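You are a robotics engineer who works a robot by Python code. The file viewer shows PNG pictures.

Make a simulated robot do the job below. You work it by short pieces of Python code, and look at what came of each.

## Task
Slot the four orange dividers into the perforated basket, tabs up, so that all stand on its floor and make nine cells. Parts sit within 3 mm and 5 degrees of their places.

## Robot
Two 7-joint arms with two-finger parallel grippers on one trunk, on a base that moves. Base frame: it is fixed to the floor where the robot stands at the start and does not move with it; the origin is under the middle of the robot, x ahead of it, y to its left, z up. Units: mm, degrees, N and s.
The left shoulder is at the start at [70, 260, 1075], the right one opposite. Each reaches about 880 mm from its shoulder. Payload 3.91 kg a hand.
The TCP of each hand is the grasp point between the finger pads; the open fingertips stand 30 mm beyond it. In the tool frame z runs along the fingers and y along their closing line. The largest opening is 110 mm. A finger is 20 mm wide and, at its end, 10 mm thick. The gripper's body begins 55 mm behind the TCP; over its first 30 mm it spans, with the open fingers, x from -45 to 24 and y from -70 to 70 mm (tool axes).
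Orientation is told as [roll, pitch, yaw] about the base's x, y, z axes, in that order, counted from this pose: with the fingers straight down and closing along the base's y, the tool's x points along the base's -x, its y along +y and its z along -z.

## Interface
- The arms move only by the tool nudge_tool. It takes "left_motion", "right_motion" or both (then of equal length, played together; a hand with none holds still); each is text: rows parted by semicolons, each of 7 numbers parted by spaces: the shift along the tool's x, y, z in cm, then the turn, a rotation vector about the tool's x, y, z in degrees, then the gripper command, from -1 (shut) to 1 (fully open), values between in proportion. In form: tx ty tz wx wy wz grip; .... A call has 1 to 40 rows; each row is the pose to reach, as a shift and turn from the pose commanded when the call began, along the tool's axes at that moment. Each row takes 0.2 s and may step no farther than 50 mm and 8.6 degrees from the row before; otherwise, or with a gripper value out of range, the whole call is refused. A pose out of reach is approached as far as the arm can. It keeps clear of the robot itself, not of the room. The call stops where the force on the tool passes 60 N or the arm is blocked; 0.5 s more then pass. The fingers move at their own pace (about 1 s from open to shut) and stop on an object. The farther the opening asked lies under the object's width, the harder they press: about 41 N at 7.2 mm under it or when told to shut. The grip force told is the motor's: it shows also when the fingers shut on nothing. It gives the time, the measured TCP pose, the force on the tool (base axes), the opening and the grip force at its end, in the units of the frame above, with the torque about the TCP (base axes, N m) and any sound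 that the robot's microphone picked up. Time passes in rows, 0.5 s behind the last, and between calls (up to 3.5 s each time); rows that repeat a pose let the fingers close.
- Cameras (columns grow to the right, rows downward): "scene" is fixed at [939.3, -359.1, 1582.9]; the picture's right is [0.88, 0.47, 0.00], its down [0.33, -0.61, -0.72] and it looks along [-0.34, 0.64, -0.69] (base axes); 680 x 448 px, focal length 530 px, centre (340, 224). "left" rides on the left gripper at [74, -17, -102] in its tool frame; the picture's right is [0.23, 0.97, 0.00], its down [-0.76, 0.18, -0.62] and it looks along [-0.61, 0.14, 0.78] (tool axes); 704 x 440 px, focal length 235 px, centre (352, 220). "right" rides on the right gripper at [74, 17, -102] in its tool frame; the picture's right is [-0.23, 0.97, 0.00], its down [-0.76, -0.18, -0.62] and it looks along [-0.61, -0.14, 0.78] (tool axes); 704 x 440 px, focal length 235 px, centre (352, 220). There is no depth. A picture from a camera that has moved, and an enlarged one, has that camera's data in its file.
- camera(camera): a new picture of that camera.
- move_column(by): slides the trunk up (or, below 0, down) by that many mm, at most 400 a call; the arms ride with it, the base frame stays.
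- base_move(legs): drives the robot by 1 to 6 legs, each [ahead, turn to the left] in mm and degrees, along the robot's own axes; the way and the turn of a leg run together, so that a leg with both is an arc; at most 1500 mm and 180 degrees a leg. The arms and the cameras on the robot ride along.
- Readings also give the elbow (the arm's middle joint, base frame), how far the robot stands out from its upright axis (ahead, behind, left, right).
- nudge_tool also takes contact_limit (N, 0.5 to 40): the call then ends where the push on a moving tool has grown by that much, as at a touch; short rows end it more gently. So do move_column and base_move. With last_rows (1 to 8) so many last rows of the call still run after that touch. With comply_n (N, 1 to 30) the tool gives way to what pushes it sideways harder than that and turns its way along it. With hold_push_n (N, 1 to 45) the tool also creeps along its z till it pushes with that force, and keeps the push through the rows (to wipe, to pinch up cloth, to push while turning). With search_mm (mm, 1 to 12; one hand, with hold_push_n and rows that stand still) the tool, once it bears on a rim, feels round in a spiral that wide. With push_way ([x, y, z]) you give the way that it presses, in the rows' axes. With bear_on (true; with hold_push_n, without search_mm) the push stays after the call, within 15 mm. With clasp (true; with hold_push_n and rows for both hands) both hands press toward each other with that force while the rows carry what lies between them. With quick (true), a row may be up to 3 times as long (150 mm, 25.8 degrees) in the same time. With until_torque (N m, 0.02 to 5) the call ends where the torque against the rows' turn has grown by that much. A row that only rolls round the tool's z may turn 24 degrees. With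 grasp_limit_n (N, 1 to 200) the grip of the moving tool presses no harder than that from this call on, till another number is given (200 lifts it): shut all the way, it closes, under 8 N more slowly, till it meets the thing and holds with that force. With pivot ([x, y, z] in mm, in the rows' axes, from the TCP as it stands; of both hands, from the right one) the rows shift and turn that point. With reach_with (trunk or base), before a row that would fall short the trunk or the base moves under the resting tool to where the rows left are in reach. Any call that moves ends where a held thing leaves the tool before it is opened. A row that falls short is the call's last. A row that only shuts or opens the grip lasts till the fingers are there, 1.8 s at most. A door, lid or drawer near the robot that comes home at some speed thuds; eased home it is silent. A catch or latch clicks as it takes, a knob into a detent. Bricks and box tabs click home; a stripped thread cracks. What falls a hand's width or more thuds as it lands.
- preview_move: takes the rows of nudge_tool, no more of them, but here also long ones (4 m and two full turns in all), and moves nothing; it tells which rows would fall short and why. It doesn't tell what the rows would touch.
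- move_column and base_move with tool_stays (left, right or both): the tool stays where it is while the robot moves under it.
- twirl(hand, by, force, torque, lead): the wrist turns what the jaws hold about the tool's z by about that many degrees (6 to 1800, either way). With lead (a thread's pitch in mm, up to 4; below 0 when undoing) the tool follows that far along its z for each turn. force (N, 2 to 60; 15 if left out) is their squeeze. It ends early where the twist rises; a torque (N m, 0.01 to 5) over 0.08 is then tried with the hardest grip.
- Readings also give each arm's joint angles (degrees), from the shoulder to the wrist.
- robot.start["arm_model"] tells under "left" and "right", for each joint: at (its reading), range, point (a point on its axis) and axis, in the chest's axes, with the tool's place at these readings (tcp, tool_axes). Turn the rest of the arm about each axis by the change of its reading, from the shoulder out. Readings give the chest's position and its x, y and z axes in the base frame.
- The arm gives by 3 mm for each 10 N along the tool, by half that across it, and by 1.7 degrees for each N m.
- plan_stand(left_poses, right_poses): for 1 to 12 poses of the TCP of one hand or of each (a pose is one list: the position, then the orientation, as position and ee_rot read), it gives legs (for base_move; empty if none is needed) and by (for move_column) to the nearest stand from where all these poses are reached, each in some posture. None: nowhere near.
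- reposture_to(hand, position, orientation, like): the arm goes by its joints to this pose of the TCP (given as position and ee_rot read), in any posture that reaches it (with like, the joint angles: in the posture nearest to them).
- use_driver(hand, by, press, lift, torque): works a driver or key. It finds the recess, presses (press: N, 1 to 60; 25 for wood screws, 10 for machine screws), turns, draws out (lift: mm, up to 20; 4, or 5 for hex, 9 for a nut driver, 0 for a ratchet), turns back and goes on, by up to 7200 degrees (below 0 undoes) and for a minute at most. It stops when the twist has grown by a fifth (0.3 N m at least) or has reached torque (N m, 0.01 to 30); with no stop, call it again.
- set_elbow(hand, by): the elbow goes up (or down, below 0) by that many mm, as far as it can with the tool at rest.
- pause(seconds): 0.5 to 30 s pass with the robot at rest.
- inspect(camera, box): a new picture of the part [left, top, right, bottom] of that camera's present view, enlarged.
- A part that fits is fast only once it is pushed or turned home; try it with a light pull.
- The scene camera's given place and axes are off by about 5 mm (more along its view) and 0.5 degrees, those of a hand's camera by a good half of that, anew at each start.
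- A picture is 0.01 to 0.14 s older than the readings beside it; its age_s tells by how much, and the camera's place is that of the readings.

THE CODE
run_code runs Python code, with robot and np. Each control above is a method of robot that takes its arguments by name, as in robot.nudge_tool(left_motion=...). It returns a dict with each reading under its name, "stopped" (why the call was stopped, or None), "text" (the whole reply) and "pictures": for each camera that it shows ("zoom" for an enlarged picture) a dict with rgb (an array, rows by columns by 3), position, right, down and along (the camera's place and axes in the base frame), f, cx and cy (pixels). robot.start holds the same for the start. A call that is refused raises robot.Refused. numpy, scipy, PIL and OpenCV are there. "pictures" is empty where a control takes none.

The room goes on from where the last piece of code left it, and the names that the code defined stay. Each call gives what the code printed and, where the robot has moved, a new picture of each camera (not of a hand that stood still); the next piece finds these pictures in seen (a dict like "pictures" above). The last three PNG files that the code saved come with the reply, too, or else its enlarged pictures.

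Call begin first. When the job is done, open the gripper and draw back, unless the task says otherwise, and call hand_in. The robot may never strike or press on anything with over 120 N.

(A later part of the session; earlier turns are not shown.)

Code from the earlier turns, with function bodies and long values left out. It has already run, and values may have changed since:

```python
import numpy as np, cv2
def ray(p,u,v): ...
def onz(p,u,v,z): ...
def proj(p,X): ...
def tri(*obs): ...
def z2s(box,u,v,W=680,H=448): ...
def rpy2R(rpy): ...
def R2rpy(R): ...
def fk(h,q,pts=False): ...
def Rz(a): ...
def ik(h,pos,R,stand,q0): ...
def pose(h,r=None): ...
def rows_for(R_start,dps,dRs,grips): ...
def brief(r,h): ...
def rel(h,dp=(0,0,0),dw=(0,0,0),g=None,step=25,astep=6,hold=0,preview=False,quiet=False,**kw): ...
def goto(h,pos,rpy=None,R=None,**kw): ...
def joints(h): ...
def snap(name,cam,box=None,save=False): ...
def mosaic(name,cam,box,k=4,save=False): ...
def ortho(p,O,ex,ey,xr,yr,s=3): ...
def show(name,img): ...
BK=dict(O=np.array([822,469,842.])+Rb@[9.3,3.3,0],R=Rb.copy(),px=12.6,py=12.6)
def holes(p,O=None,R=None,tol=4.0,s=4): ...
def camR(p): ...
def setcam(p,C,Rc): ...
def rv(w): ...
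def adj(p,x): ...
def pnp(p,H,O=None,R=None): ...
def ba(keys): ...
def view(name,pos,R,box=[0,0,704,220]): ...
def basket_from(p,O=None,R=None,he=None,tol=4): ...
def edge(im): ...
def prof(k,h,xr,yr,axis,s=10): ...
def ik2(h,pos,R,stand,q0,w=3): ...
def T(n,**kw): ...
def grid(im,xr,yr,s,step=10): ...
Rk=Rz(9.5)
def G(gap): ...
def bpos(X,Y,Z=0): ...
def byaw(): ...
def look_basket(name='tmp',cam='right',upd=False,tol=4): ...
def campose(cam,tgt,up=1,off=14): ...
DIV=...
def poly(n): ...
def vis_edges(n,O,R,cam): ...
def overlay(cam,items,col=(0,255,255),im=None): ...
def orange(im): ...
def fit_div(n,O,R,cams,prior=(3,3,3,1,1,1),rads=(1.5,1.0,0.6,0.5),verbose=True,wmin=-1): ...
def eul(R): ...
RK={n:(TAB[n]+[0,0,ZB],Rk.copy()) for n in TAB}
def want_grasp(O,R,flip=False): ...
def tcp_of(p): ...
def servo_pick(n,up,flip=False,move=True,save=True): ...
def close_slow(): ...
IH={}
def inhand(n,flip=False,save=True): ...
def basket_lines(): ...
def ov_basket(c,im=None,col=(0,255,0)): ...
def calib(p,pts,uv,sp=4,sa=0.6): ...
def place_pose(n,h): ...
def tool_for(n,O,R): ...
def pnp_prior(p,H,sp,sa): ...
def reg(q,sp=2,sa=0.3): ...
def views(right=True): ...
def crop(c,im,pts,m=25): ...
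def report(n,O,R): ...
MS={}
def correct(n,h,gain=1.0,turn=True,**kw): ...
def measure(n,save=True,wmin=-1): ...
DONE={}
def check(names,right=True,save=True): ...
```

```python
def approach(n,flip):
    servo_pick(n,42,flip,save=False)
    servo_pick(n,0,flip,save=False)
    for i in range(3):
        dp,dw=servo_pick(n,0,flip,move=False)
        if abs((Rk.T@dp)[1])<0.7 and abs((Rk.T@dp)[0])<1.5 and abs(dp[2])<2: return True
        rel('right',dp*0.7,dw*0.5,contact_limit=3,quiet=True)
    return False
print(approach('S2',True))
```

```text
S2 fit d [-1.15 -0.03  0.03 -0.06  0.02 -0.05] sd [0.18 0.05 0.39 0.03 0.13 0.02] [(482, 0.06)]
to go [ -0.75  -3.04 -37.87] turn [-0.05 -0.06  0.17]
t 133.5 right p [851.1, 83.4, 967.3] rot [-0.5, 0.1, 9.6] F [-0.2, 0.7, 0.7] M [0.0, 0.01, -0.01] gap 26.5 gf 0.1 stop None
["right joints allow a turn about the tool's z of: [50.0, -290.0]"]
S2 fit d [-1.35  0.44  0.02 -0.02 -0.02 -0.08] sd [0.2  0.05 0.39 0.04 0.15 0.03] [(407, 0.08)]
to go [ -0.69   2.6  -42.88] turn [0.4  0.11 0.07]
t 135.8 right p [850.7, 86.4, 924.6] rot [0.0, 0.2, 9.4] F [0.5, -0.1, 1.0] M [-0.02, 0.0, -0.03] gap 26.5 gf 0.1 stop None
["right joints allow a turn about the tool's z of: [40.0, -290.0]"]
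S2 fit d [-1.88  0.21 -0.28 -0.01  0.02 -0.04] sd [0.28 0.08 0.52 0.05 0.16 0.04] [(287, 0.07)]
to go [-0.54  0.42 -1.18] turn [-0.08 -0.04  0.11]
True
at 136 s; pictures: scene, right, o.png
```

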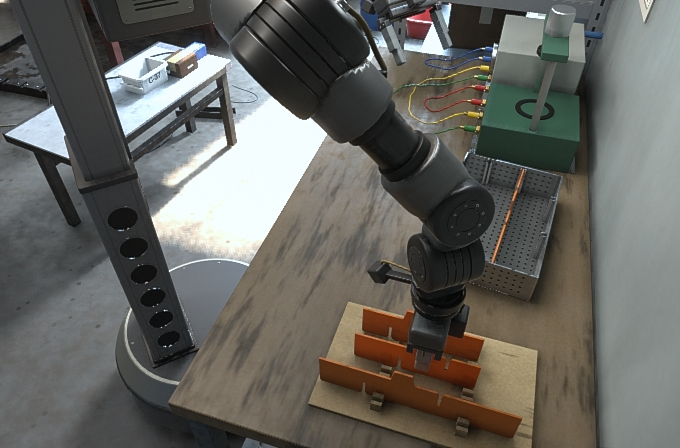

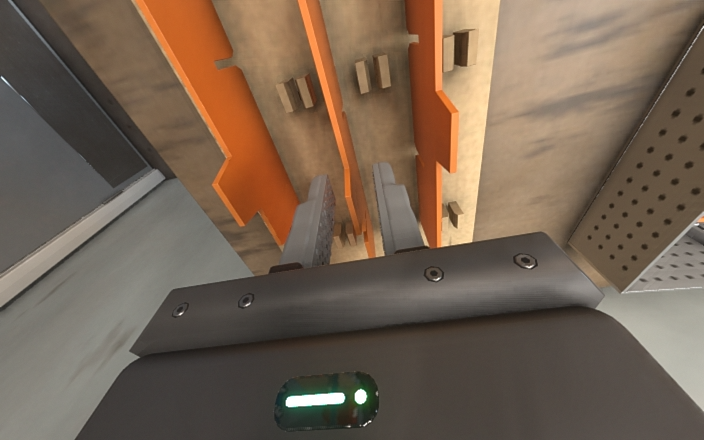

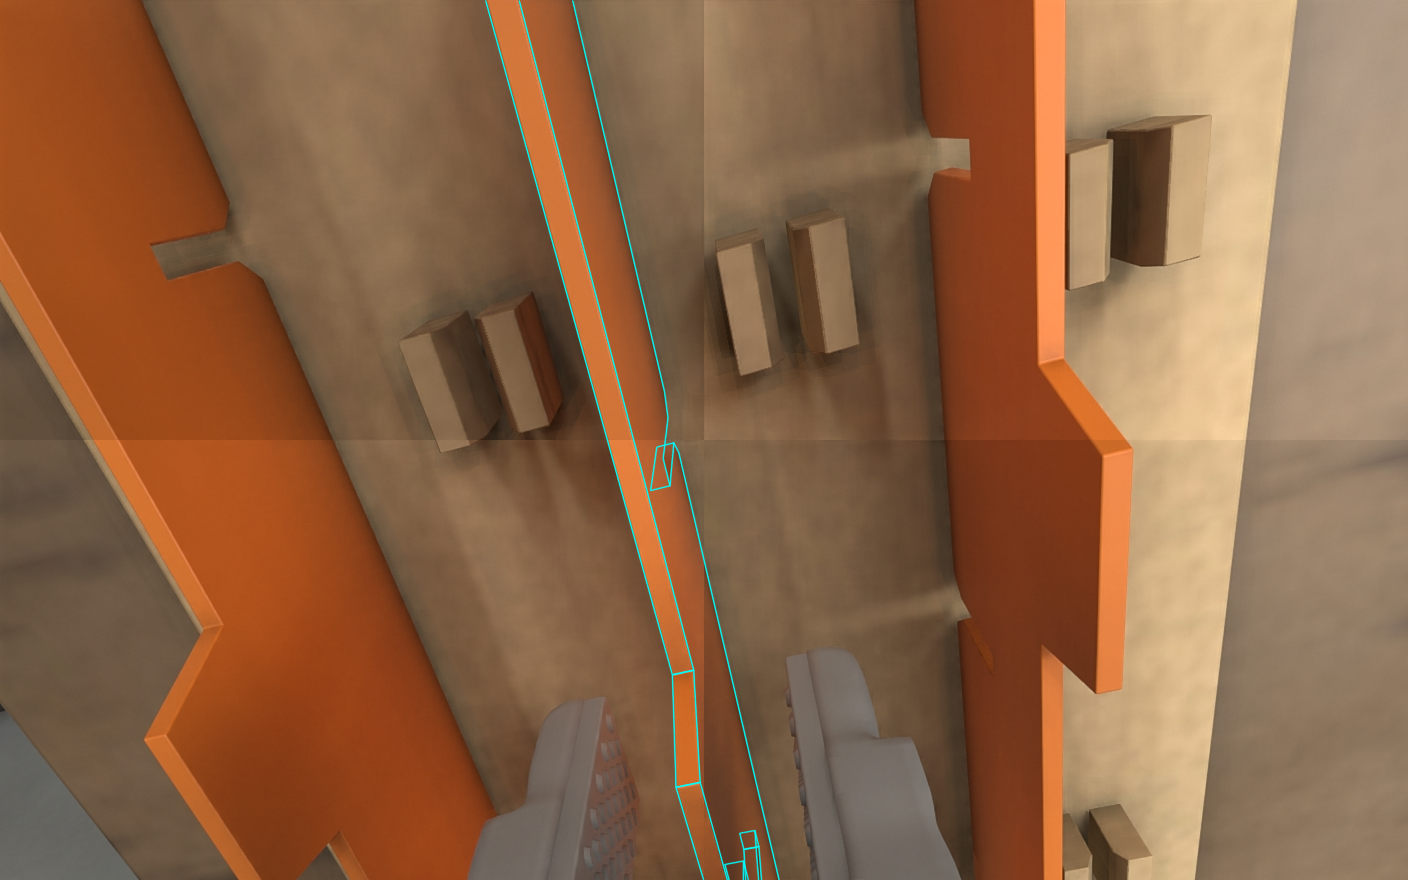

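```python
close_slow()
rel('right',[0,0,12],step=4,contact_limit=6,quiet=True)
rel('right',[0,0,108],step=15)
inhand('S2',True,save=False)
goto('right',[845,320,1045],[0,0,100],step=15,astep=5)
P,Rt=tool_for('S2',*place_pose('S2',105));print(P,R2rpy(Rt))
q=goto('right',P,R=Rt,preview=True,step=15,astep=5)
if 'short' not in q['text']:
    goto('right',P,R=Rt,step=15,astep=5);joints('right')
    measure('S2')
```

```text
t 137.6 right p [850.2, 86.0, 924.5] rot [0.0, 0.2, 9.5] F [0.3, 0.2, -0.8] M [0.02, -0.01, -0.02] gap 1.9 gf 40.8 stop None
["right joints allow a turn about the tool's z of: [40.0, -290.0]"]
t 140.7 right p [851.0, 86.8, 1044.8] rot [0.0, 0.3, 9.5] F [-0.6, 0.3, 0.4] M [0.0, -0.02, 0.0] gap 1.9 gf 40.7 stop None
["right joints allow a turn about the tool's z of: [50.0, -300.0]"]
S2 fit d [-0.23  0.11 -0.61 -0.05  0.01  0.09] sd [0.39 0.12 0.79 0.05 0.28 0.06] [(231, 0.04)]
t 144.8 right p [844.3, 319.7, 1046.8] rot [-0.1, -0.2, 100.3] F [0.1, 1.2, -0.9] M [0.02, -0.02, 0.01] gap 1.9 gf 40.9 stop None
["right joints allow a turn about the tool's z of: [110.0, -230.0]"]
[ 842.66  527.7  1026.91] [   0.05   -0.01 -176.96]
every row is in reach
t 148.7 right p [844.2, 526.8, 1024.0] rot [0.2, 0.4, -177.2] F [0.4, 0.4, 0.1] M [0.02, -0.01, 0.01] gap 1.9 gf 40.9 stop None
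["right joints allow a turn about the tool's z of: [190.0, -170.0]"]
[88.1, 45.8, -109.9, 63.6, -70.2, 7.8, -17.8] [734.3, 329.6, 1365.9]
   right holes 213 err 0.31 basket seems off by [-0.29 -0.55  0.67] [-0.08  0.13  0.06]
   left holes 82 err 0.12 basket seems off by [ 0.   -0.21  0.19] [ 0.05 -0.15  0.03]
   scene holes 270 err 0.13 basket seems off by [-0.    0.02 -0.06] [ 0.04  0.01 -0.01]
from the hand camera alone:
    end a along,across,height [ -1.9    0.5  104.82]
    tab along,across,height [ -1.9    0.15 104.14]
    end b along,across,height [ -1.9   -0.12 103.62]
    roll,pitch,yaw [ 0.06  0.36 -0.19]
S2 fit d [-0.51  0.07  0.44  0.06 -0.3   0.02] sd [0.03 0.02 0.02 0.02 0.02 0.02] [(122, 0.08), (489, 0.14), (491, 0.19)]
three views:
    end a along,across,height [ -2.04   0.61 104.7 ]
    tab along,across,height [ -2.04   0.29 104.58]
    end b along,across,height [ -2.04   0.05 104.49]
    roll,pitch,yaw [ 0.13  0.07 -0.17]
at 149 s; pictures: scene, right, o_left.png, o_scene.png
```

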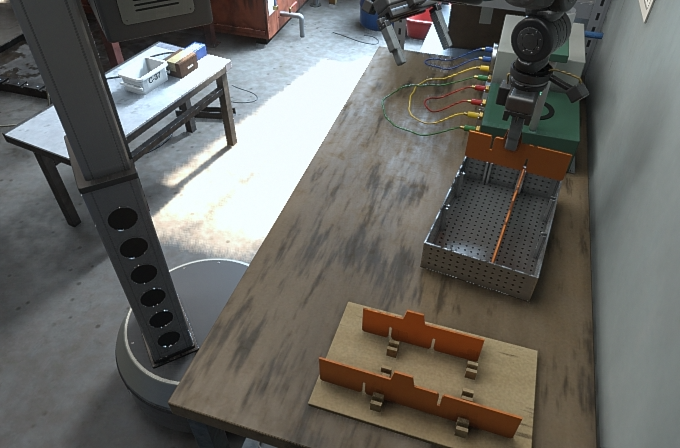

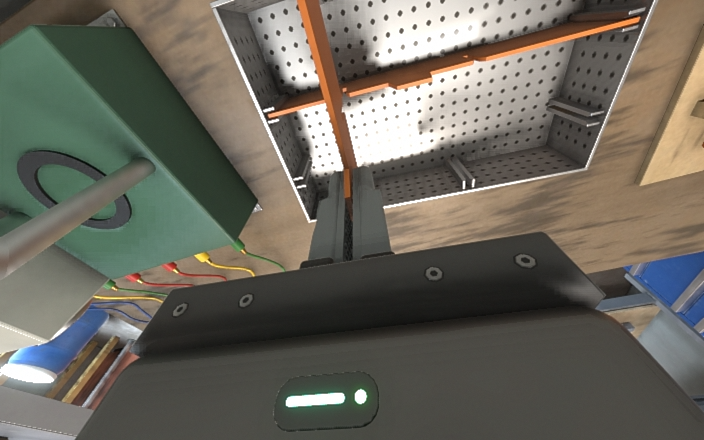

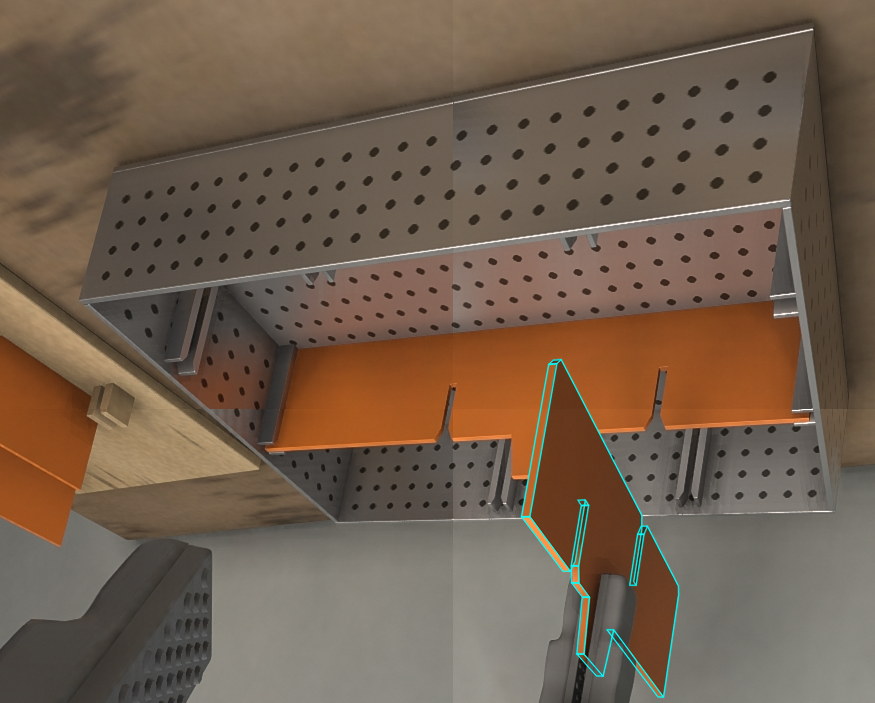

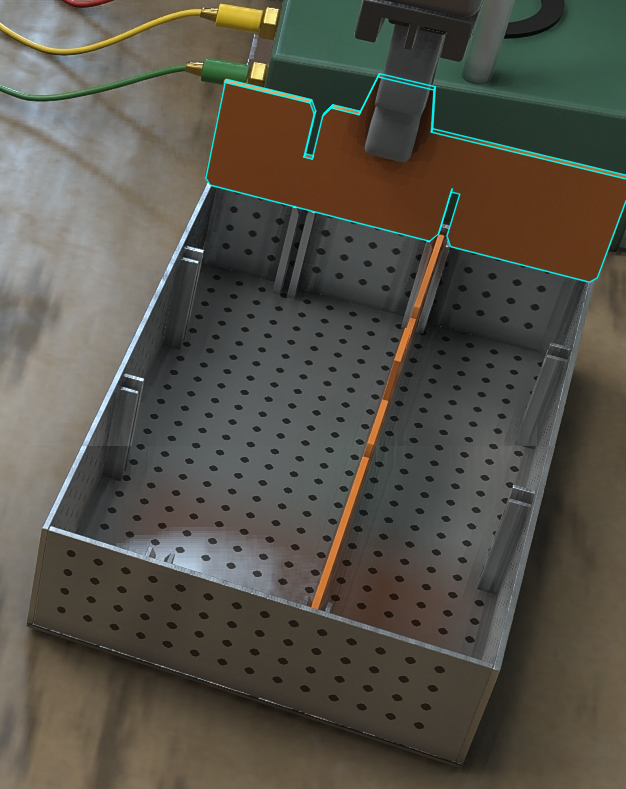

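```python
def upd_ih(n): IH[n]=(MS['Rt'].T@(MS['O']-MS['p']),MS['Rt'].T@MS['R'])
def errs(n):
    O0,R0_=place_pose(n,0);d=DIV[n]
    return np.array([R0_.T@(MS['O']+MS['R']@[u,0,0]-O0)-[u,0,0] for u in (d['a'],d['b'])])
import io,contextlib
def meas(n,save=False,wmin=-1):
    b=io.StringIO()
    with contextlib.redirect_stdout(b): measure(n,save,wmin)
    t=b.getvalue().split('\n');print('\n'.join([l for l in t if 'holes' in l or 'fit d' in l]+t[-5:-1]))
def line_up(n,h,ta=1.2,tc=1.0,wmin=-1):
    for i in range(3):
        e=errs(n)
        if abs(e[:,0]).max()<ta and abs(e[:,1]).max()<tc: return True
        correct(n,h,gain=0.6,step=2,contact_limit=3,quiet=True);meas(n,wmin=wmin)
    e=errs(n);return abs(e[:,0]).max()<ta and abs(e[:,1]).max()<tc
upd_ih('S2')
correct('S2',68,gain=0.8,step=8,contact_limit=3);meas('S2')
if line_up('S2',67):
    correct('S2',38,gain=0.5,step=3,contact_limit=4);meas('S2',True,25)
```

```text
move [ -1.96   0.02 -36.58] [0.12 0.07 0.17]
t 150.7 right p [840.1, 528.1, 986.6] rot [0.1, 0.3, -177.2] F [0.3, 0.5, -0.6] M [0.0, -0.01, -0.01] gap 1.9 gf 40.8 stop None
["right joints allow a turn about the tool's z of: [200.0, -170.0]"]
   right holes 208 err 0.35 basket seems off by [-0.31 -0.28  0.64] [-0.01  0.06 -0.07]
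   left holes 77 err 0.13 basket seems off by [-0.09  0.21  0.08] [ 0.03 -0.15  0.03]
   scene holes 272 err 0.13 basket seems off by [-0.    0.03 -0.06] [ 0.04  0.01 -0.01]
S2 fit d [ 0.16 -0.07 -0.01  0.04  0.04  0.01] sd [0.03 0.02 0.02 0.02 0.02 0.02] [(129, 0.08), (472, 0.13), (545, 0.19)]
    end a along,across,height [ 1.73 -0.3  66.65]
    tab along,across,height [ 1.73 -0.72 66.51]
    end b along,across,height [ 1.73 -1.03 66.41]
    roll,pitch,yaw [ 0.1   0.07 -0.22]
move [ 1.87 -0.75  0.49] [0.09 0.08 0.22]
   right holes 213 err 0.35 basket seems off by [ 0.31 -1.2   0.16] [ 0.02  0.05 -0.12]
   left holes 77 err 0.13 basket seems off by [-0.15  0.19  0.16] [ 0.05 -0.15  0.05]
   scene holes 272 err 0.13 basket seems off by [-0.    0.05 -0.09] [ 0.04  0.01 -0.01]
S2 fit d [ 0.17 -0.06 -0.13  0.06  0.02 -0.01] sd [0.03 0.02 0.02 0.02 0.02 0.02] [(128, 0.09), (486, 0.14), (541, 0.19)]
    end a along,across,height [ 1.13 -0.43 66.91]
    tab along,across,height [ 1.12  0.09 66.86]
    end b along,across,height [ 1.12  0.48 66.82]
    roll,pitch,yaw [0.14 0.03 0.28]
move [  1.16  -0.03 -28.86] [ 0.14  0.03 -0.28]
t 153.9 right p [843.0, 526.8, 960.5] rot [0.1, 0.2, -176.7] F [-0.3, 0.3, 0.0] M [0.01, -0.02, 0.01] gap 1.9 gf 41.3 stop None
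["right joints allow a turn about the tool's z of: [210.0, -170.0]"]
   right holes 197 err 0.40 basket seems off by [-1.09  0.4   0.05] [0.05 0.11 0.02]
   left holes 74 err 0.12 basket seems off by [-0.2   0.16  0.19] [ 0.05 -0.15  0.06]
   scene holes 247 err 0.14 basket seems off by [-0.    0.03 -0.07] [ 0.03  0.01 -0.01]
S2 fit d [-0.21 -0.05 -0.1   0.    0.03  0.03] sd [0.03 0.02 0.03 0.03 0.03 0.02] [(126, 0.1), (299, 0.12), (339, 0.19)]
    end a along,across,height [-0.66 -0.49 39.99]
    tab along,across,height [-0.66  0.13 39.93]
    end b along,across,height [-0.66  0.6  39.89]
    roll,pitch,yaw [0.11 0.03 0.33]
at 154 s; pictures: scene, right, o_left.png, o_scene.png
```

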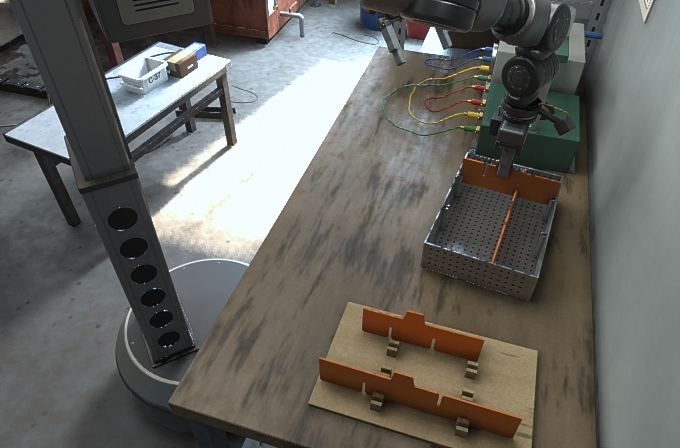

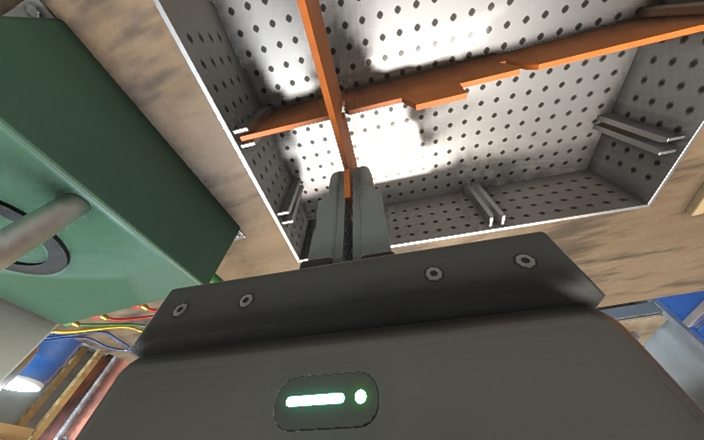

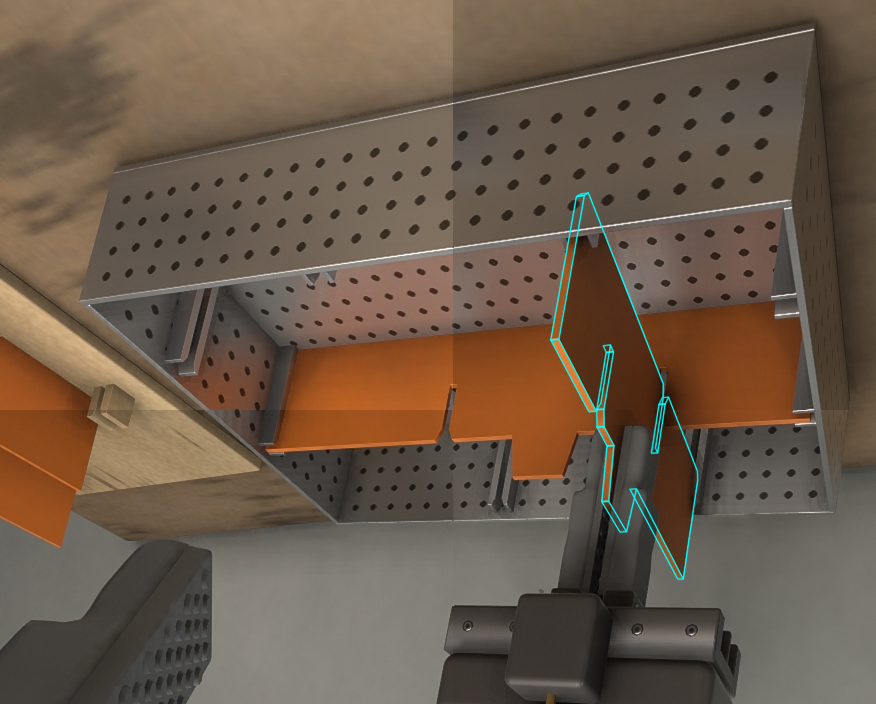

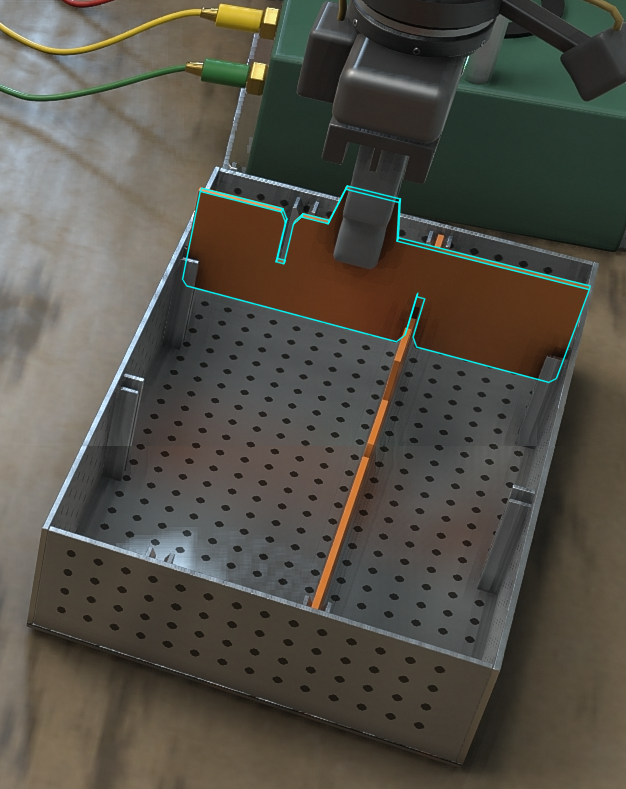

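```python
r=correct('S2',18,gain=0.4,step=2.5,contact_limit=5);meas('S2',False,25)
if not r['stopped']:
    r=correct('S2',3,gain=0.4,step=2.5,contact_limit=5)
    if not r['stopped']: r=rel('right',[0,0,-7],step=1,contact_limit=4)
    meas('S2',True,25)
```

```text
move [ -0.62  -0.04 -21.93] [ 0.1   0.04 -0.33]
t 156.1 right p [842.2, 528.6, 940.1] rot [0.1, 0.3, -177.0] F [1.8, -0.4, -0.7] M [-0.03, -0.18, -0.01] gap 1.9 gf 41.0 stop None
["right joints allow a turn about the tool's z of: [220.0, -170.0]"]
   right holes 171 err 0.40 basket seems off by [ 0.41 -1.43 -0.39] [-0.05  0.   -0.02]
   left holes 71 err 0.12 basket seems off by [-0.22  0.18  0.22] [ 0.03 -0.16  0.03]
   scene holes 219 err 0.14 basket seems off by [-0.    0.06 -0.09] [ 0.03  0.01 -0.01]
S2 fit d [-0.09 -0.03 -0.19  0.   -0.08  0.03] sd [0.04 0.02 0.03 0.03 0.03 0.02] [(128, 0.08), (275, 0.1), (325, 0.17)]
    end a along,across,height [ 0.63 -0.46 18.41]
    tab along,across,height [ 0.63 -0.14 18.36]
    end b along,across,height [ 0.63  0.1  18.32]
    roll,pitch,yaw [0.04 0.03 0.17]
move [  0.68  -0.16 -15.36] [ 0.04  0.03 -0.17]
t 157.9 right p [842.8, 527.4, 924.0] rot [0.0, 0.0, -177.3] F [-0.2, -1.5, -0.5] M [-0.01, 0.02, 0.02] gap 1.9 gf 41.5 stop None
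["right joints allow a turn about the tool's z of: [220.0, -170.0]"]
t 159.7 right p [844.3, 527.0, 921.1] rot [0.0, 0.1, -177.3] F [0.5, 0.0, 1.0] M [0.05, 0.02, 0.03] gap 1.9 gf 40.9 stop stopped in row 6 (right hand): the force on the tool changed by as much as was asked; the commanded pose now lies on the row's line, as far along as the tool got
["right joints allow a turn about the tool's z of: [220.0, -170.0]", "stopped in row 6 (right hand): the force on the tool changed by as much as was asked; the commanded pose now lies on the row's line, as far along as the tool got"]
   right holes 170 err 0.41 basket seems off by [-0.5  -0.77 -0.91] [-0.03  0.11 -0.08]
   left holes 70 err 0.12 basket seems off by [0.05 0.28 0.12] [ 0.04 -0.15  0.03]
   scene holes 191 err 0.14 basket seems off by [-0.01  0.04 -0.09] [ 0.01  0.01 -0.01]
S2 fit d [ 0.07 -0.03 -0.2  -0.    0.02  0.11] sd [0.04 0.02 0.03 0.03 0.03 0.02] [(123, 0.07), (241, 0.1), (279, 0.15)]
    end a along,across,height [-0.85  0.41  0.03]
    tab along,across,height [-0.86  0.12  0.01]
    end b along,across,height [-0.86 -0.1  -0.01]
    roll,pitch,yaw [-0.01  0.01 -0.15]
at 160 s; pictures: scene, right, o_left.png, o_scene.png
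```

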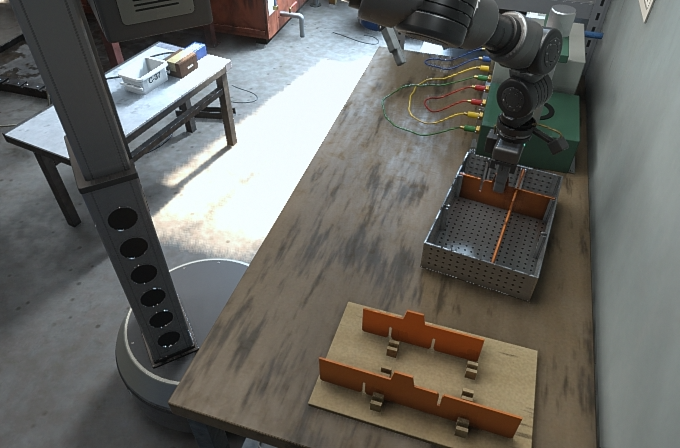

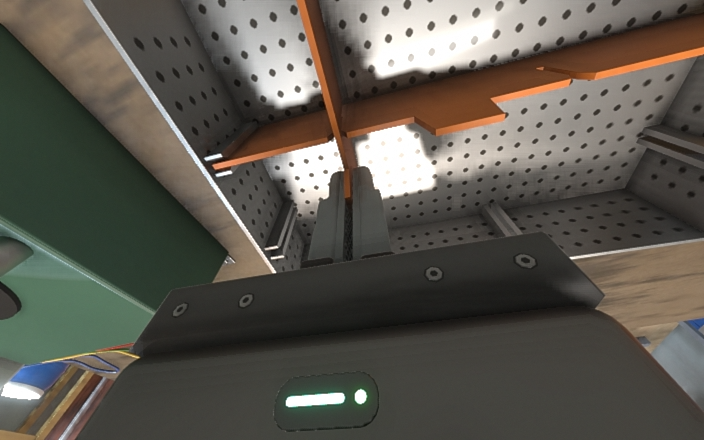

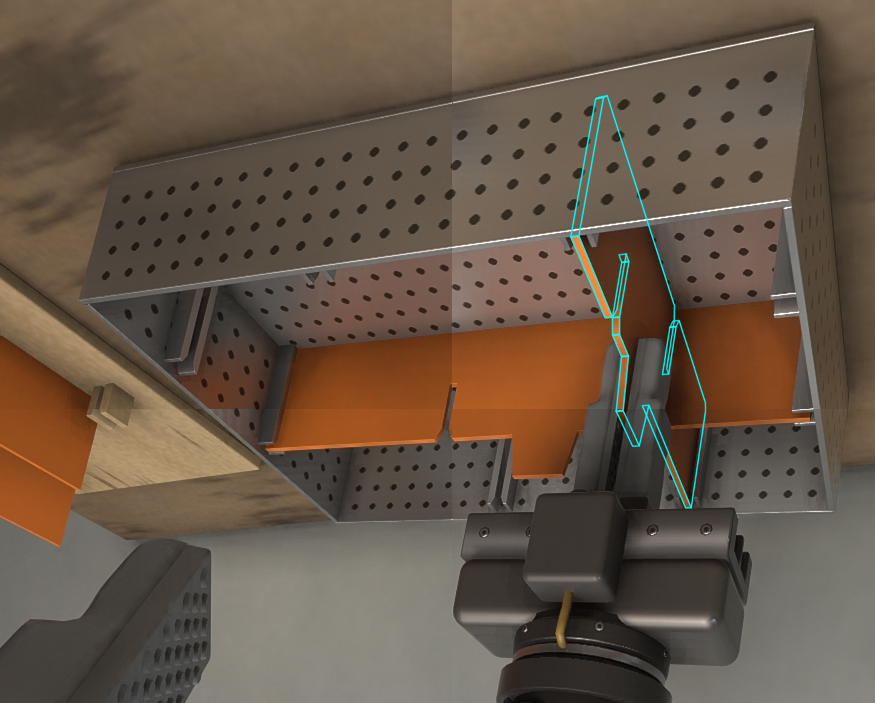

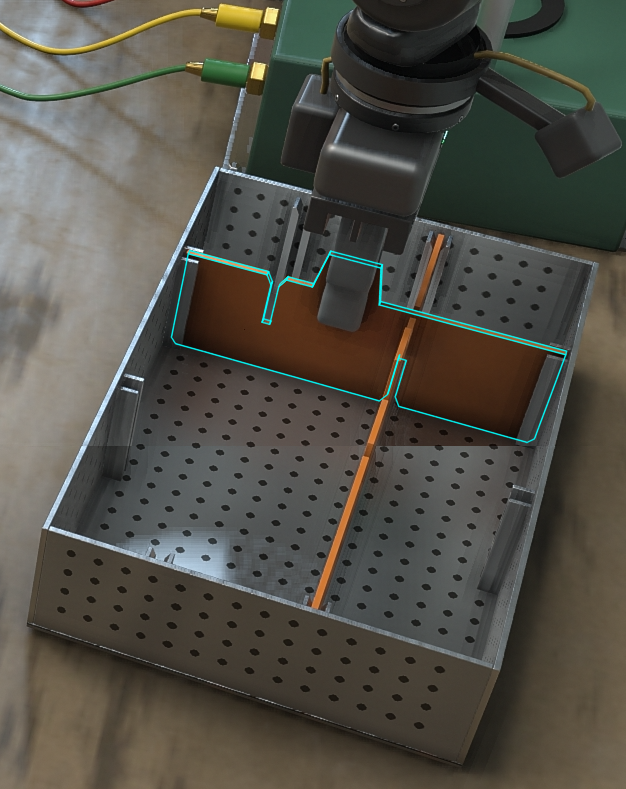

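```python
def release():
    rel('right',g=G(20),hold=2,quiet=True)
    r=rel('right',[0,0,45],step=10,contact_limit=3)
    rel('right',[0,0,65],quiet=True)
release()
V=check(['L1','S2'])
goto('right',[850,280,1035],[0,0,-172],quiet=True,g=G(26))
goto('right',RK['L2'][0]*[1,1,0]+[0,0,1005],[0,0,-171]);joints('right')
print(approach('L2',False))
```

```text
t 163.0 right p [841.6, 527.8, 965.5] rot [0.0, 0.1, -177.3] F [-0.1, -0.2, -0.6] M [-0.02, -0.01, -0.04] gap 20.3 gf 0.0 stop None
["right joints allow a turn about the tool's z of: [210.0, -170.0]"]
   right holes 230 err 0.33 basket seems off by [ 1.31 -0.46 -0.79] [ 0.02  0.15 -0.06]
   left holes 71 err 0.11 basket seems off by [0.11 0.1  0.01] [ 0.05 -0.15  0.03]
   scene holes 190 err 0.14 basket seems off by [-0.    0.02 -0.07] [ 0.02  0.01 -0.  ]
L1 fit d [ 0.38  0.16  0.09 -0.28 -0.01 -0.01] sd [0.03 0.02 0.03 0.08 0.02 0.01] [(426, 0.11), (466, 0.21), (497, 0.15)]
    end a along,across,height [0.05 0.43 0.15]
    tab along,across,height [0.05 0.1  0.1 ]
    end b along,across,height [ 0.05 -0.15  0.07]
    roll,pitch,yaw [-0.02  0.02 -0.12]
S2 fit d [ 0.04 -0.21 -0.02  0.11  0.   -0.14] sd [0.03 0.02 0.03 0.08 0.03 0.01] [(276, 0.06), (334, 0.09), (354, 0.17)]
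    end a along,across,height [ 0.04  0.18 -0.01]
    tab along,across,height [ 0.04 -0.08 -0.02]
    end b along,across,height [ 0.04 -0.27 -0.02]
    roll,pitch,yaw [ 0.11  0.   -0.14]
t 169.4 right p [839.1, 25.2, 1005.1] rot [0.2, 0.0, -170.6] F [0.4, -0.1, -0.5] M [-0.05, 0.03, 0.03] gap 26.3 gf 0.0 stop None
["right joints allow a turn about the tool's z of: [250.0, -110.0]"]
[81.8, 104.8, -111.9, 78.9, -61.0, 7.5, -68.1] [637.3, -30.3, 1380.9]
L2 fit d [-0.75 -1.18 -0.75  0.11  0.06  0.03] sd [0.09 0.04 0.37 0.06 0.11 0.03] [(382, 0.11)]
to go [  1.15  -0.79 -38.57] turn [ 0.15 -0.02 -0.34]
t 171.4 right p [840.3, 24.8, 964.7] rot [0.1, 0.0, -171.1] F [0.9, 1.0, -0.7] M [0.01, 0.02, -0.01] gap 26.3 gf 0.1 stop None
["right joints allow a turn about the tool's z of: [250.0, -110.0]"]
L2 fit d [-1.05 -1.73 -0.38  0.04  0.03  0.01] sd [0.1  0.04 0.34 0.07 0.13 0.04] [(326, 0.12)]
to go [  0.39  -1.1  -40.32] turn [ 0.12 -0.14  0.12]
t 173.8 right p [841.3, 24.5, 927.0] rot [-0.1, 0.3, -171.1] F [-0.9, -0.5, -0.5] M [0.01, -0.02, -0.01] gap 26.3 gf 0.0 stop None
["right joints allow a turn about the tool's z of: [230.0, -110.0]"]
L2 fit d [-1.25 -1.43 -0.61 -0.03  0.14  0.04] sd [0.1  0.07 0.37 0.07 0.13 0.05] [(244, 0.13)]
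to go [-0.51  0.16 -2.04] turn [-0.05  0.31  0.15]
L2 fit d [-1.44 -1.   -0.3   0.09  0.1   0.03] sd [0.1  0.07 0.38 0.07 0.13 0.05] [(245, 0.12)]
to go [ 0.07 -0.14 -0.17] turn [-0.06  0.36  0.17]
True
at 174 s; pictures: scene, right, o.png
```

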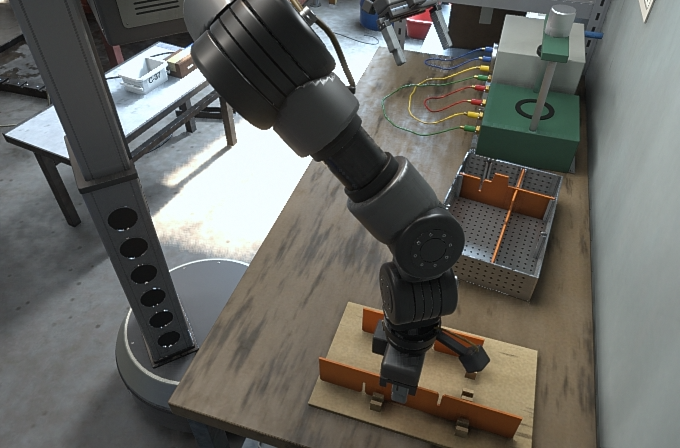

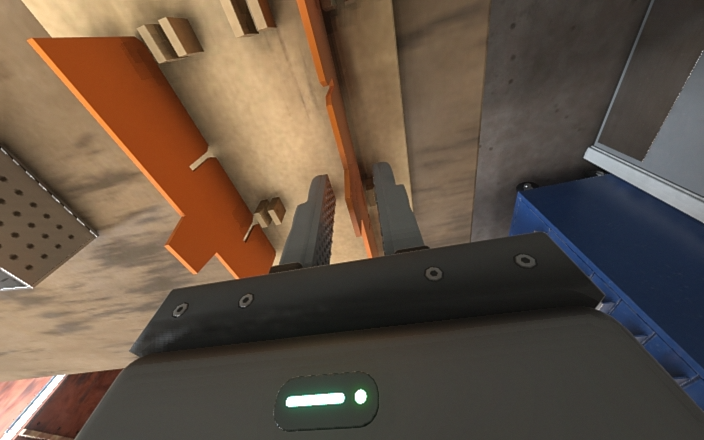

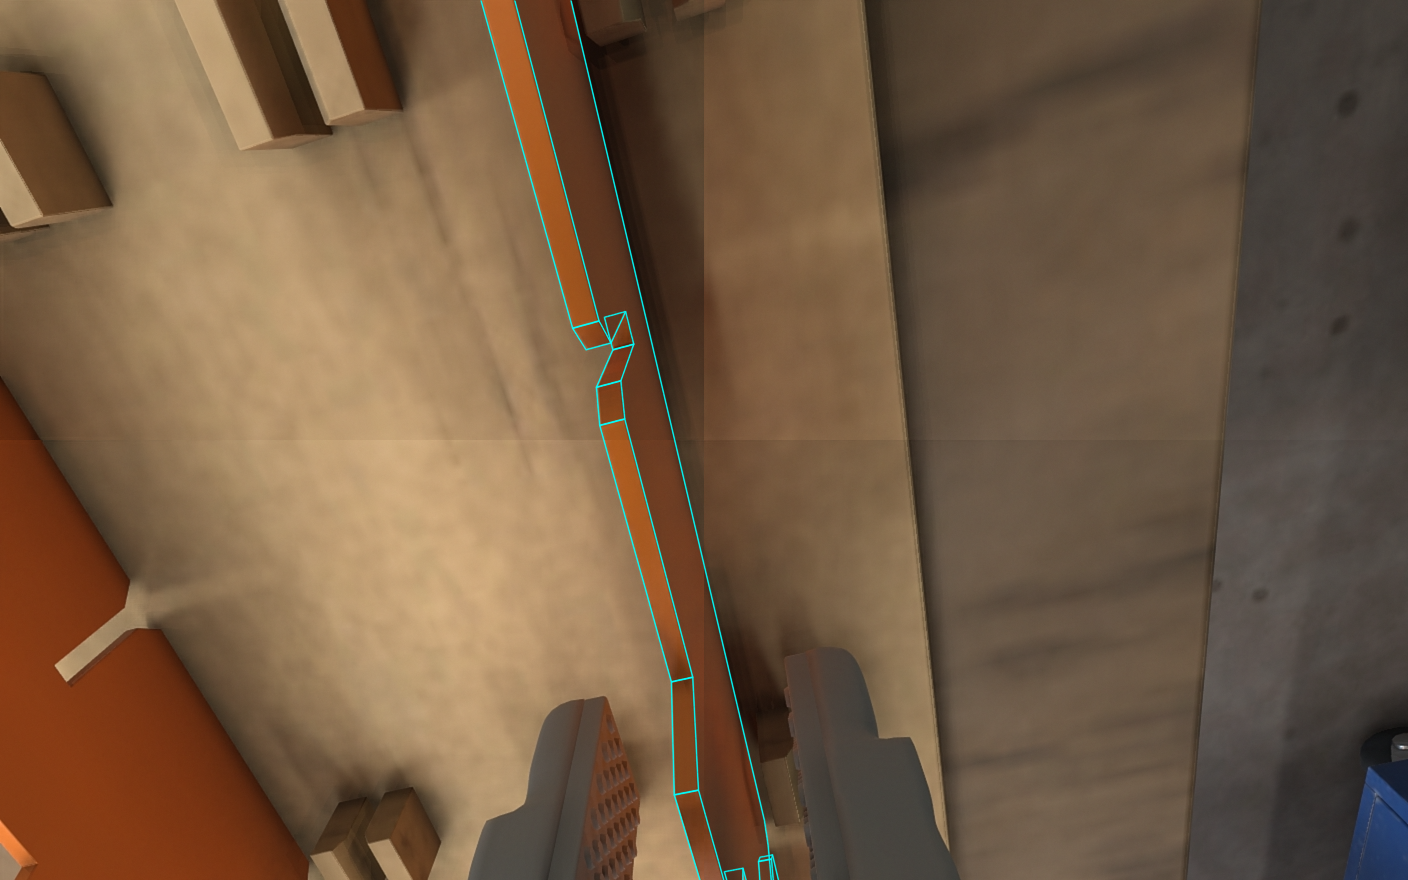

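```python
close_slow()
rel('right',[0,0,12],step=4,contact_limit=6,quiet=True)
rel('right',[0,0,108],step=15)
inhand('L2',False,save=False)
goto('right',[825,270,1045],[0,0,-230],step=15,astep=4)
P,Rt=tool_for('L2',*place_pose('L2',108));print(P,R2rpy(Rt))
q=goto('right',P,R=Rt,preview=True,step=15,astep=4)
if 'short' not in q['text']:
    goto('right',P,R=Rt,step=15,astep=4);joints('right')
    measure('L2')
```

```text
t 176.2 right p [840.4, 24.1, 924.5] rot [-0.1, 0.2, -171.1] F [0.4, 0.5, 0.4] M [-0.02, 0.0, -0.01] gap 2.4 gf 41.4 stop None
["right joints allow a turn about the tool's z of: [230.0, -110.0]"]
t 179.2 right p [841.1, 25.1, 1044.7] rot [0.0, 0.1, -171.1] F [-0.5, -0.3, -0.3] M [-0.02, -0.03, 0.01] gap 2.4 gf 41.0 stop None
["right joints allow a turn about the tool's z of: [240.0, -110.0]"]
L2 fit d [ 0.35 -0.09 -0.02 -0.17  0.18  0.12] sd [0.12 0.07 0.35 0.18 0.24 0.09] [(191, 0.11)]
t 183.0 right p [824.2, 270.1, 1045.2] rot [0.0, 0.0, 130.3] F [0.2, 0.9, -0.6] M [-0.01, 0.0, 0.01] gap 2.4 gf 41.7 stop None
["right joints allow a turn about the tool's z of: [140.0, -190.0]"]
[ 811.05  471.25 1029.32] [-0.17  0.18 93.01]
every row is in reach
t 186.5 right p [812.4, 471.6, 1031.6] rot [-0.4, 0.0, 93.0] F [0.2, 0.2, -0.3] M [0.01, 0.0, -0.01] gap 2.4 gf 40.4 stop None
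["right joints allow a turn about the tool's z of: [90.0, -260.0]"]
[88.2, 57.1, -105.4, 83.4, -73.1, 0.7, 79.2] [747.2, 254.3, 1364.5]
   right holes 149 err 0.30 basket seems off by [-0.49 -0.88  0.67] [-0.1   0.12 -0.  ]
   left holes 70 err 0.12 basket seems off by [-0.06  0.23 -0.27] [ 0.02 -0.14  0.03]
   scene holes 183 err 0.14 basket seems off by [-0.   -0.04 -0.01] [ 0.01  0.   -0.  ]
from the hand camera alone:
    end a along,across,height [ -1.86   2.13 110.5 ]
    tab along,across,height [ -1.86   2.12 109.8 ]
    end b along,across,height [ -1.87   2.1  108.87]
    roll,pitch,yaw [ 0.26  0.32 -0.01]
L2 fit d [-0.1   0.19  0.7   0.02 -0.    0.08] sd [0.03 0.03 0.03 0.02 0.02 0.02] [(217, 0.27), (587, 0.17), (349, 0.12)]
three views:
    end a along,across,height [ -1.96   2.16 111.2 ]
    tab along,across,height [ -1.96   2.33 110.5 ]
    end b along,across,height [ -1.97   2.55 109.58]
    roll,pitch,yaw [0.29 0.32 0.08]
at 186 s; pictures: scene, right, o_left.png, o_scene.png
```

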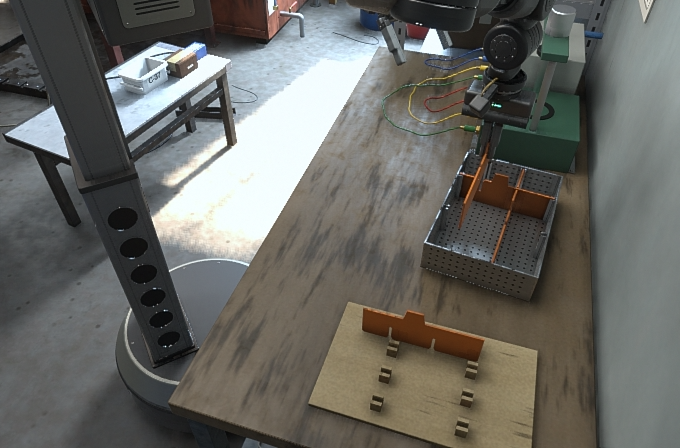

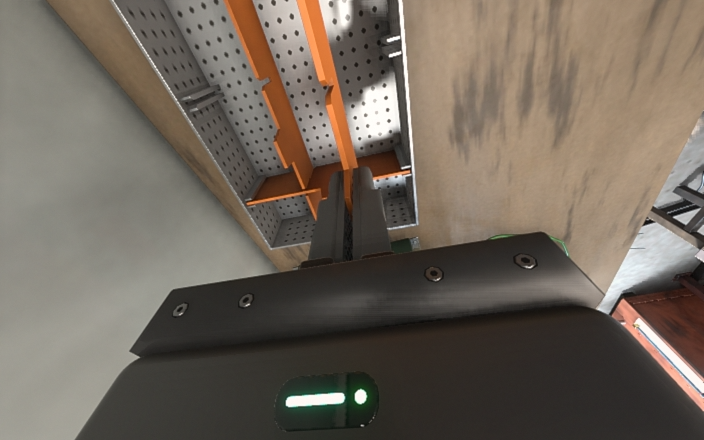

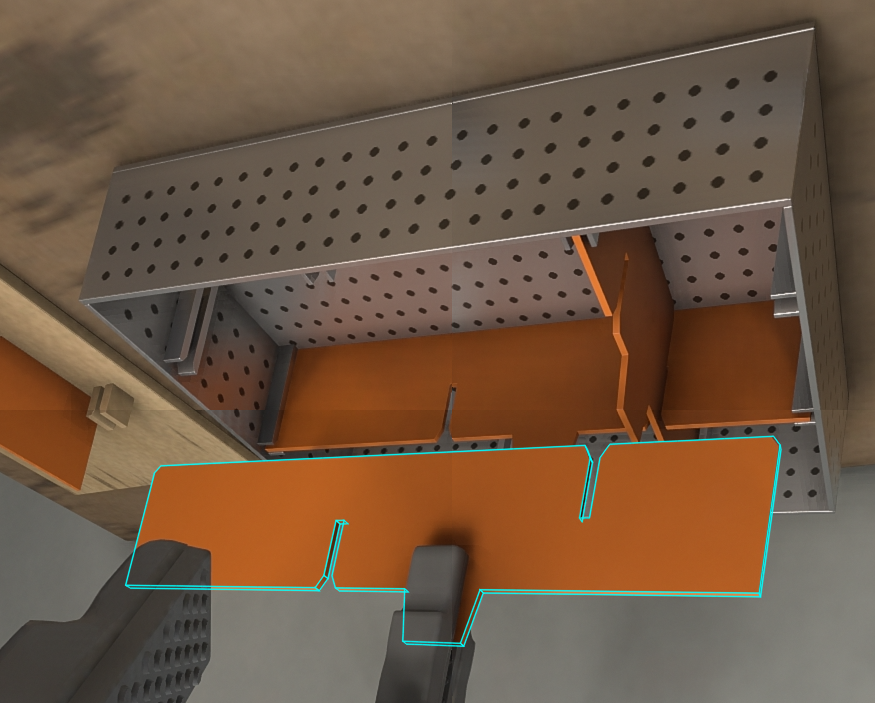

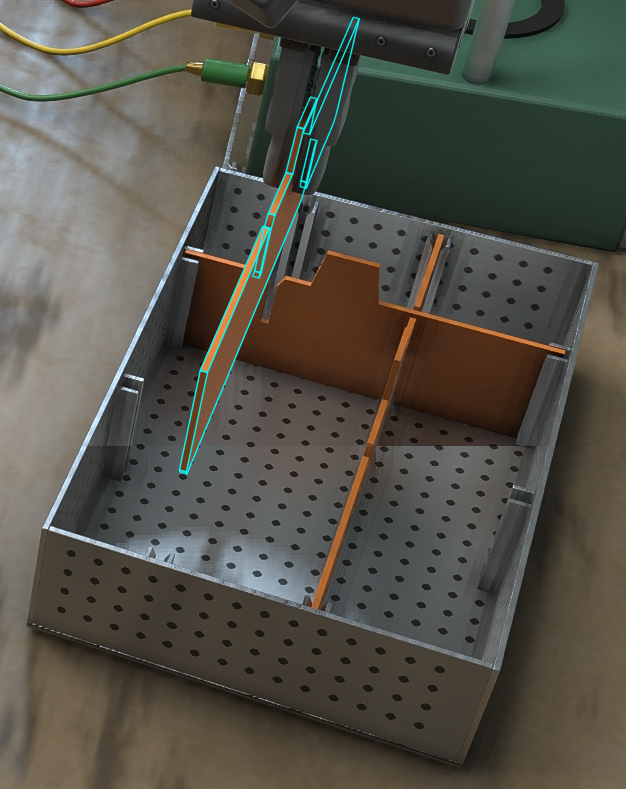

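```python
upd_ih('L2')
correct('L2',68,gain=0.6,step=8,contact_limit=3);meas('L2')
if line_up('L2',67):
    correct('L2',38,gain=0.4,step=3,contact_limit=4);meas('L2',True,25)
```

```text
move [ -1.86  -1.65 -42.5 ] [-0.34  0.27 -0.08]
t 188.6 right p [811.2, 470.6, 987.1] rot [0.2, 0.4, 93.0] F [1.1, 0.1, -0.6] M [0.02, -0.01, -0.04] gap 2.4 gf 41.0 stop None
["right joints allow a turn about the tool's z of: [100.0, -260.0]"]
   right holes 128 err 0.36 basket seems off by [-1.46 -0.85 -0.85] [-0.12  0.19  0.07]
   left holes 70 err 0.13 basket seems off by [-0.1   0.    0.13] [ 0.04 -0.15  0.03]
   scene holes 181 err 0.14 basket seems off by [ 0.   -0.15  0.09] [-0.    0.   -0.01]
L2 fit d [-0.11 -0.12  0.13  0.03 -0.09 -0.02] sd [0.03 0.03 0.03 0.02 0.02 0.02] [(217, 0.18), (649, 0.17), (345, 0.12)]
    end a along,across,height [-0.44  0.73 66.65]
    tab along,across,height [-0.44  0.9  66.69]
    end b along,across,height [-0.44  1.13 66.75]
    roll,pitch,yaw [-0.16 -0.02  0.08]
move [-1.08 -0.53  0.31] [ 0.03 -0.16 -0.08]
   right holes 129 err 0.34 basket seems off by [-2.4   0.14  0.5 ] [-0.19  0.11  0.01]
   left holes 70 err 0.13 basket seems off by [-0.11  0.12  0.13] [ 0.04 -0.14  0.04]
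   scene holes 180 err 0.14 basket seems off by [ 0.   -0.16  0.09] [ 0.   -0.   -0.01]
L2 fit d [ 0.   -0.11  0.14  0.03 -0.07 -0.02] sd [0.03 0.03 0.03 0.02 0.02 0.02] [(224, 0.19), (655, 0.17), (348, 0.13)]
    end a along,across,height [ 0.15  0.17 67.1 ]
    tab along,across,height [ 0.15  0.35 67.07]
    end b along,across,height [ 0.15  0.59 67.03]
    roll,pitch,yaw [-0.17  0.01  0.08]
move [ -0.59   0.13 -29.07] [-0.   -0.18 -0.08]
t 191.4 right p [810.2, 472.0, 958.8] rot [0.2, 0.4, 93.0] F [-0.3, 0.1, -0.9] M [0.05, -0.01, 0.02] gap 2.4 gf 40.9 stop None
["right joints allow a turn about the tool's z of: [100.0, -260.0]"]
   right holes 111 err 0.44 basket seems off by [ 0.66 -0.36 -1.16] [-0.03  0.03 -0.  ]
   left holes 34 err 0.11 basket seems off by [-0.16  0.11  0.24] [ 0.05 -0.18  0.04]
   scene holes 180 err 0.13 basket seems off by [ 0.01 -0.25  0.17] [-0.    0.   -0.01]
L2 fit d [ 0.1  -0.2   0.03  0.01 -0.    0.  ] sd [0.03 0.03 0.03 0.03 0.02 0.02] [(188, 0.16), (466, 0.17), (305, 0.13)]
    end a along,across,height [-1.14 -0.29 37.43]
    tab along,across,height [-1.14 -0.1  37.46]
    end b along,across,height [-1.14  0.15 37.5 ]
    roll,pitch,yaw [-0.23 -0.01  0.09]
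at 191 s; pictures: scene, right, o_left.png, o_scene.png
```

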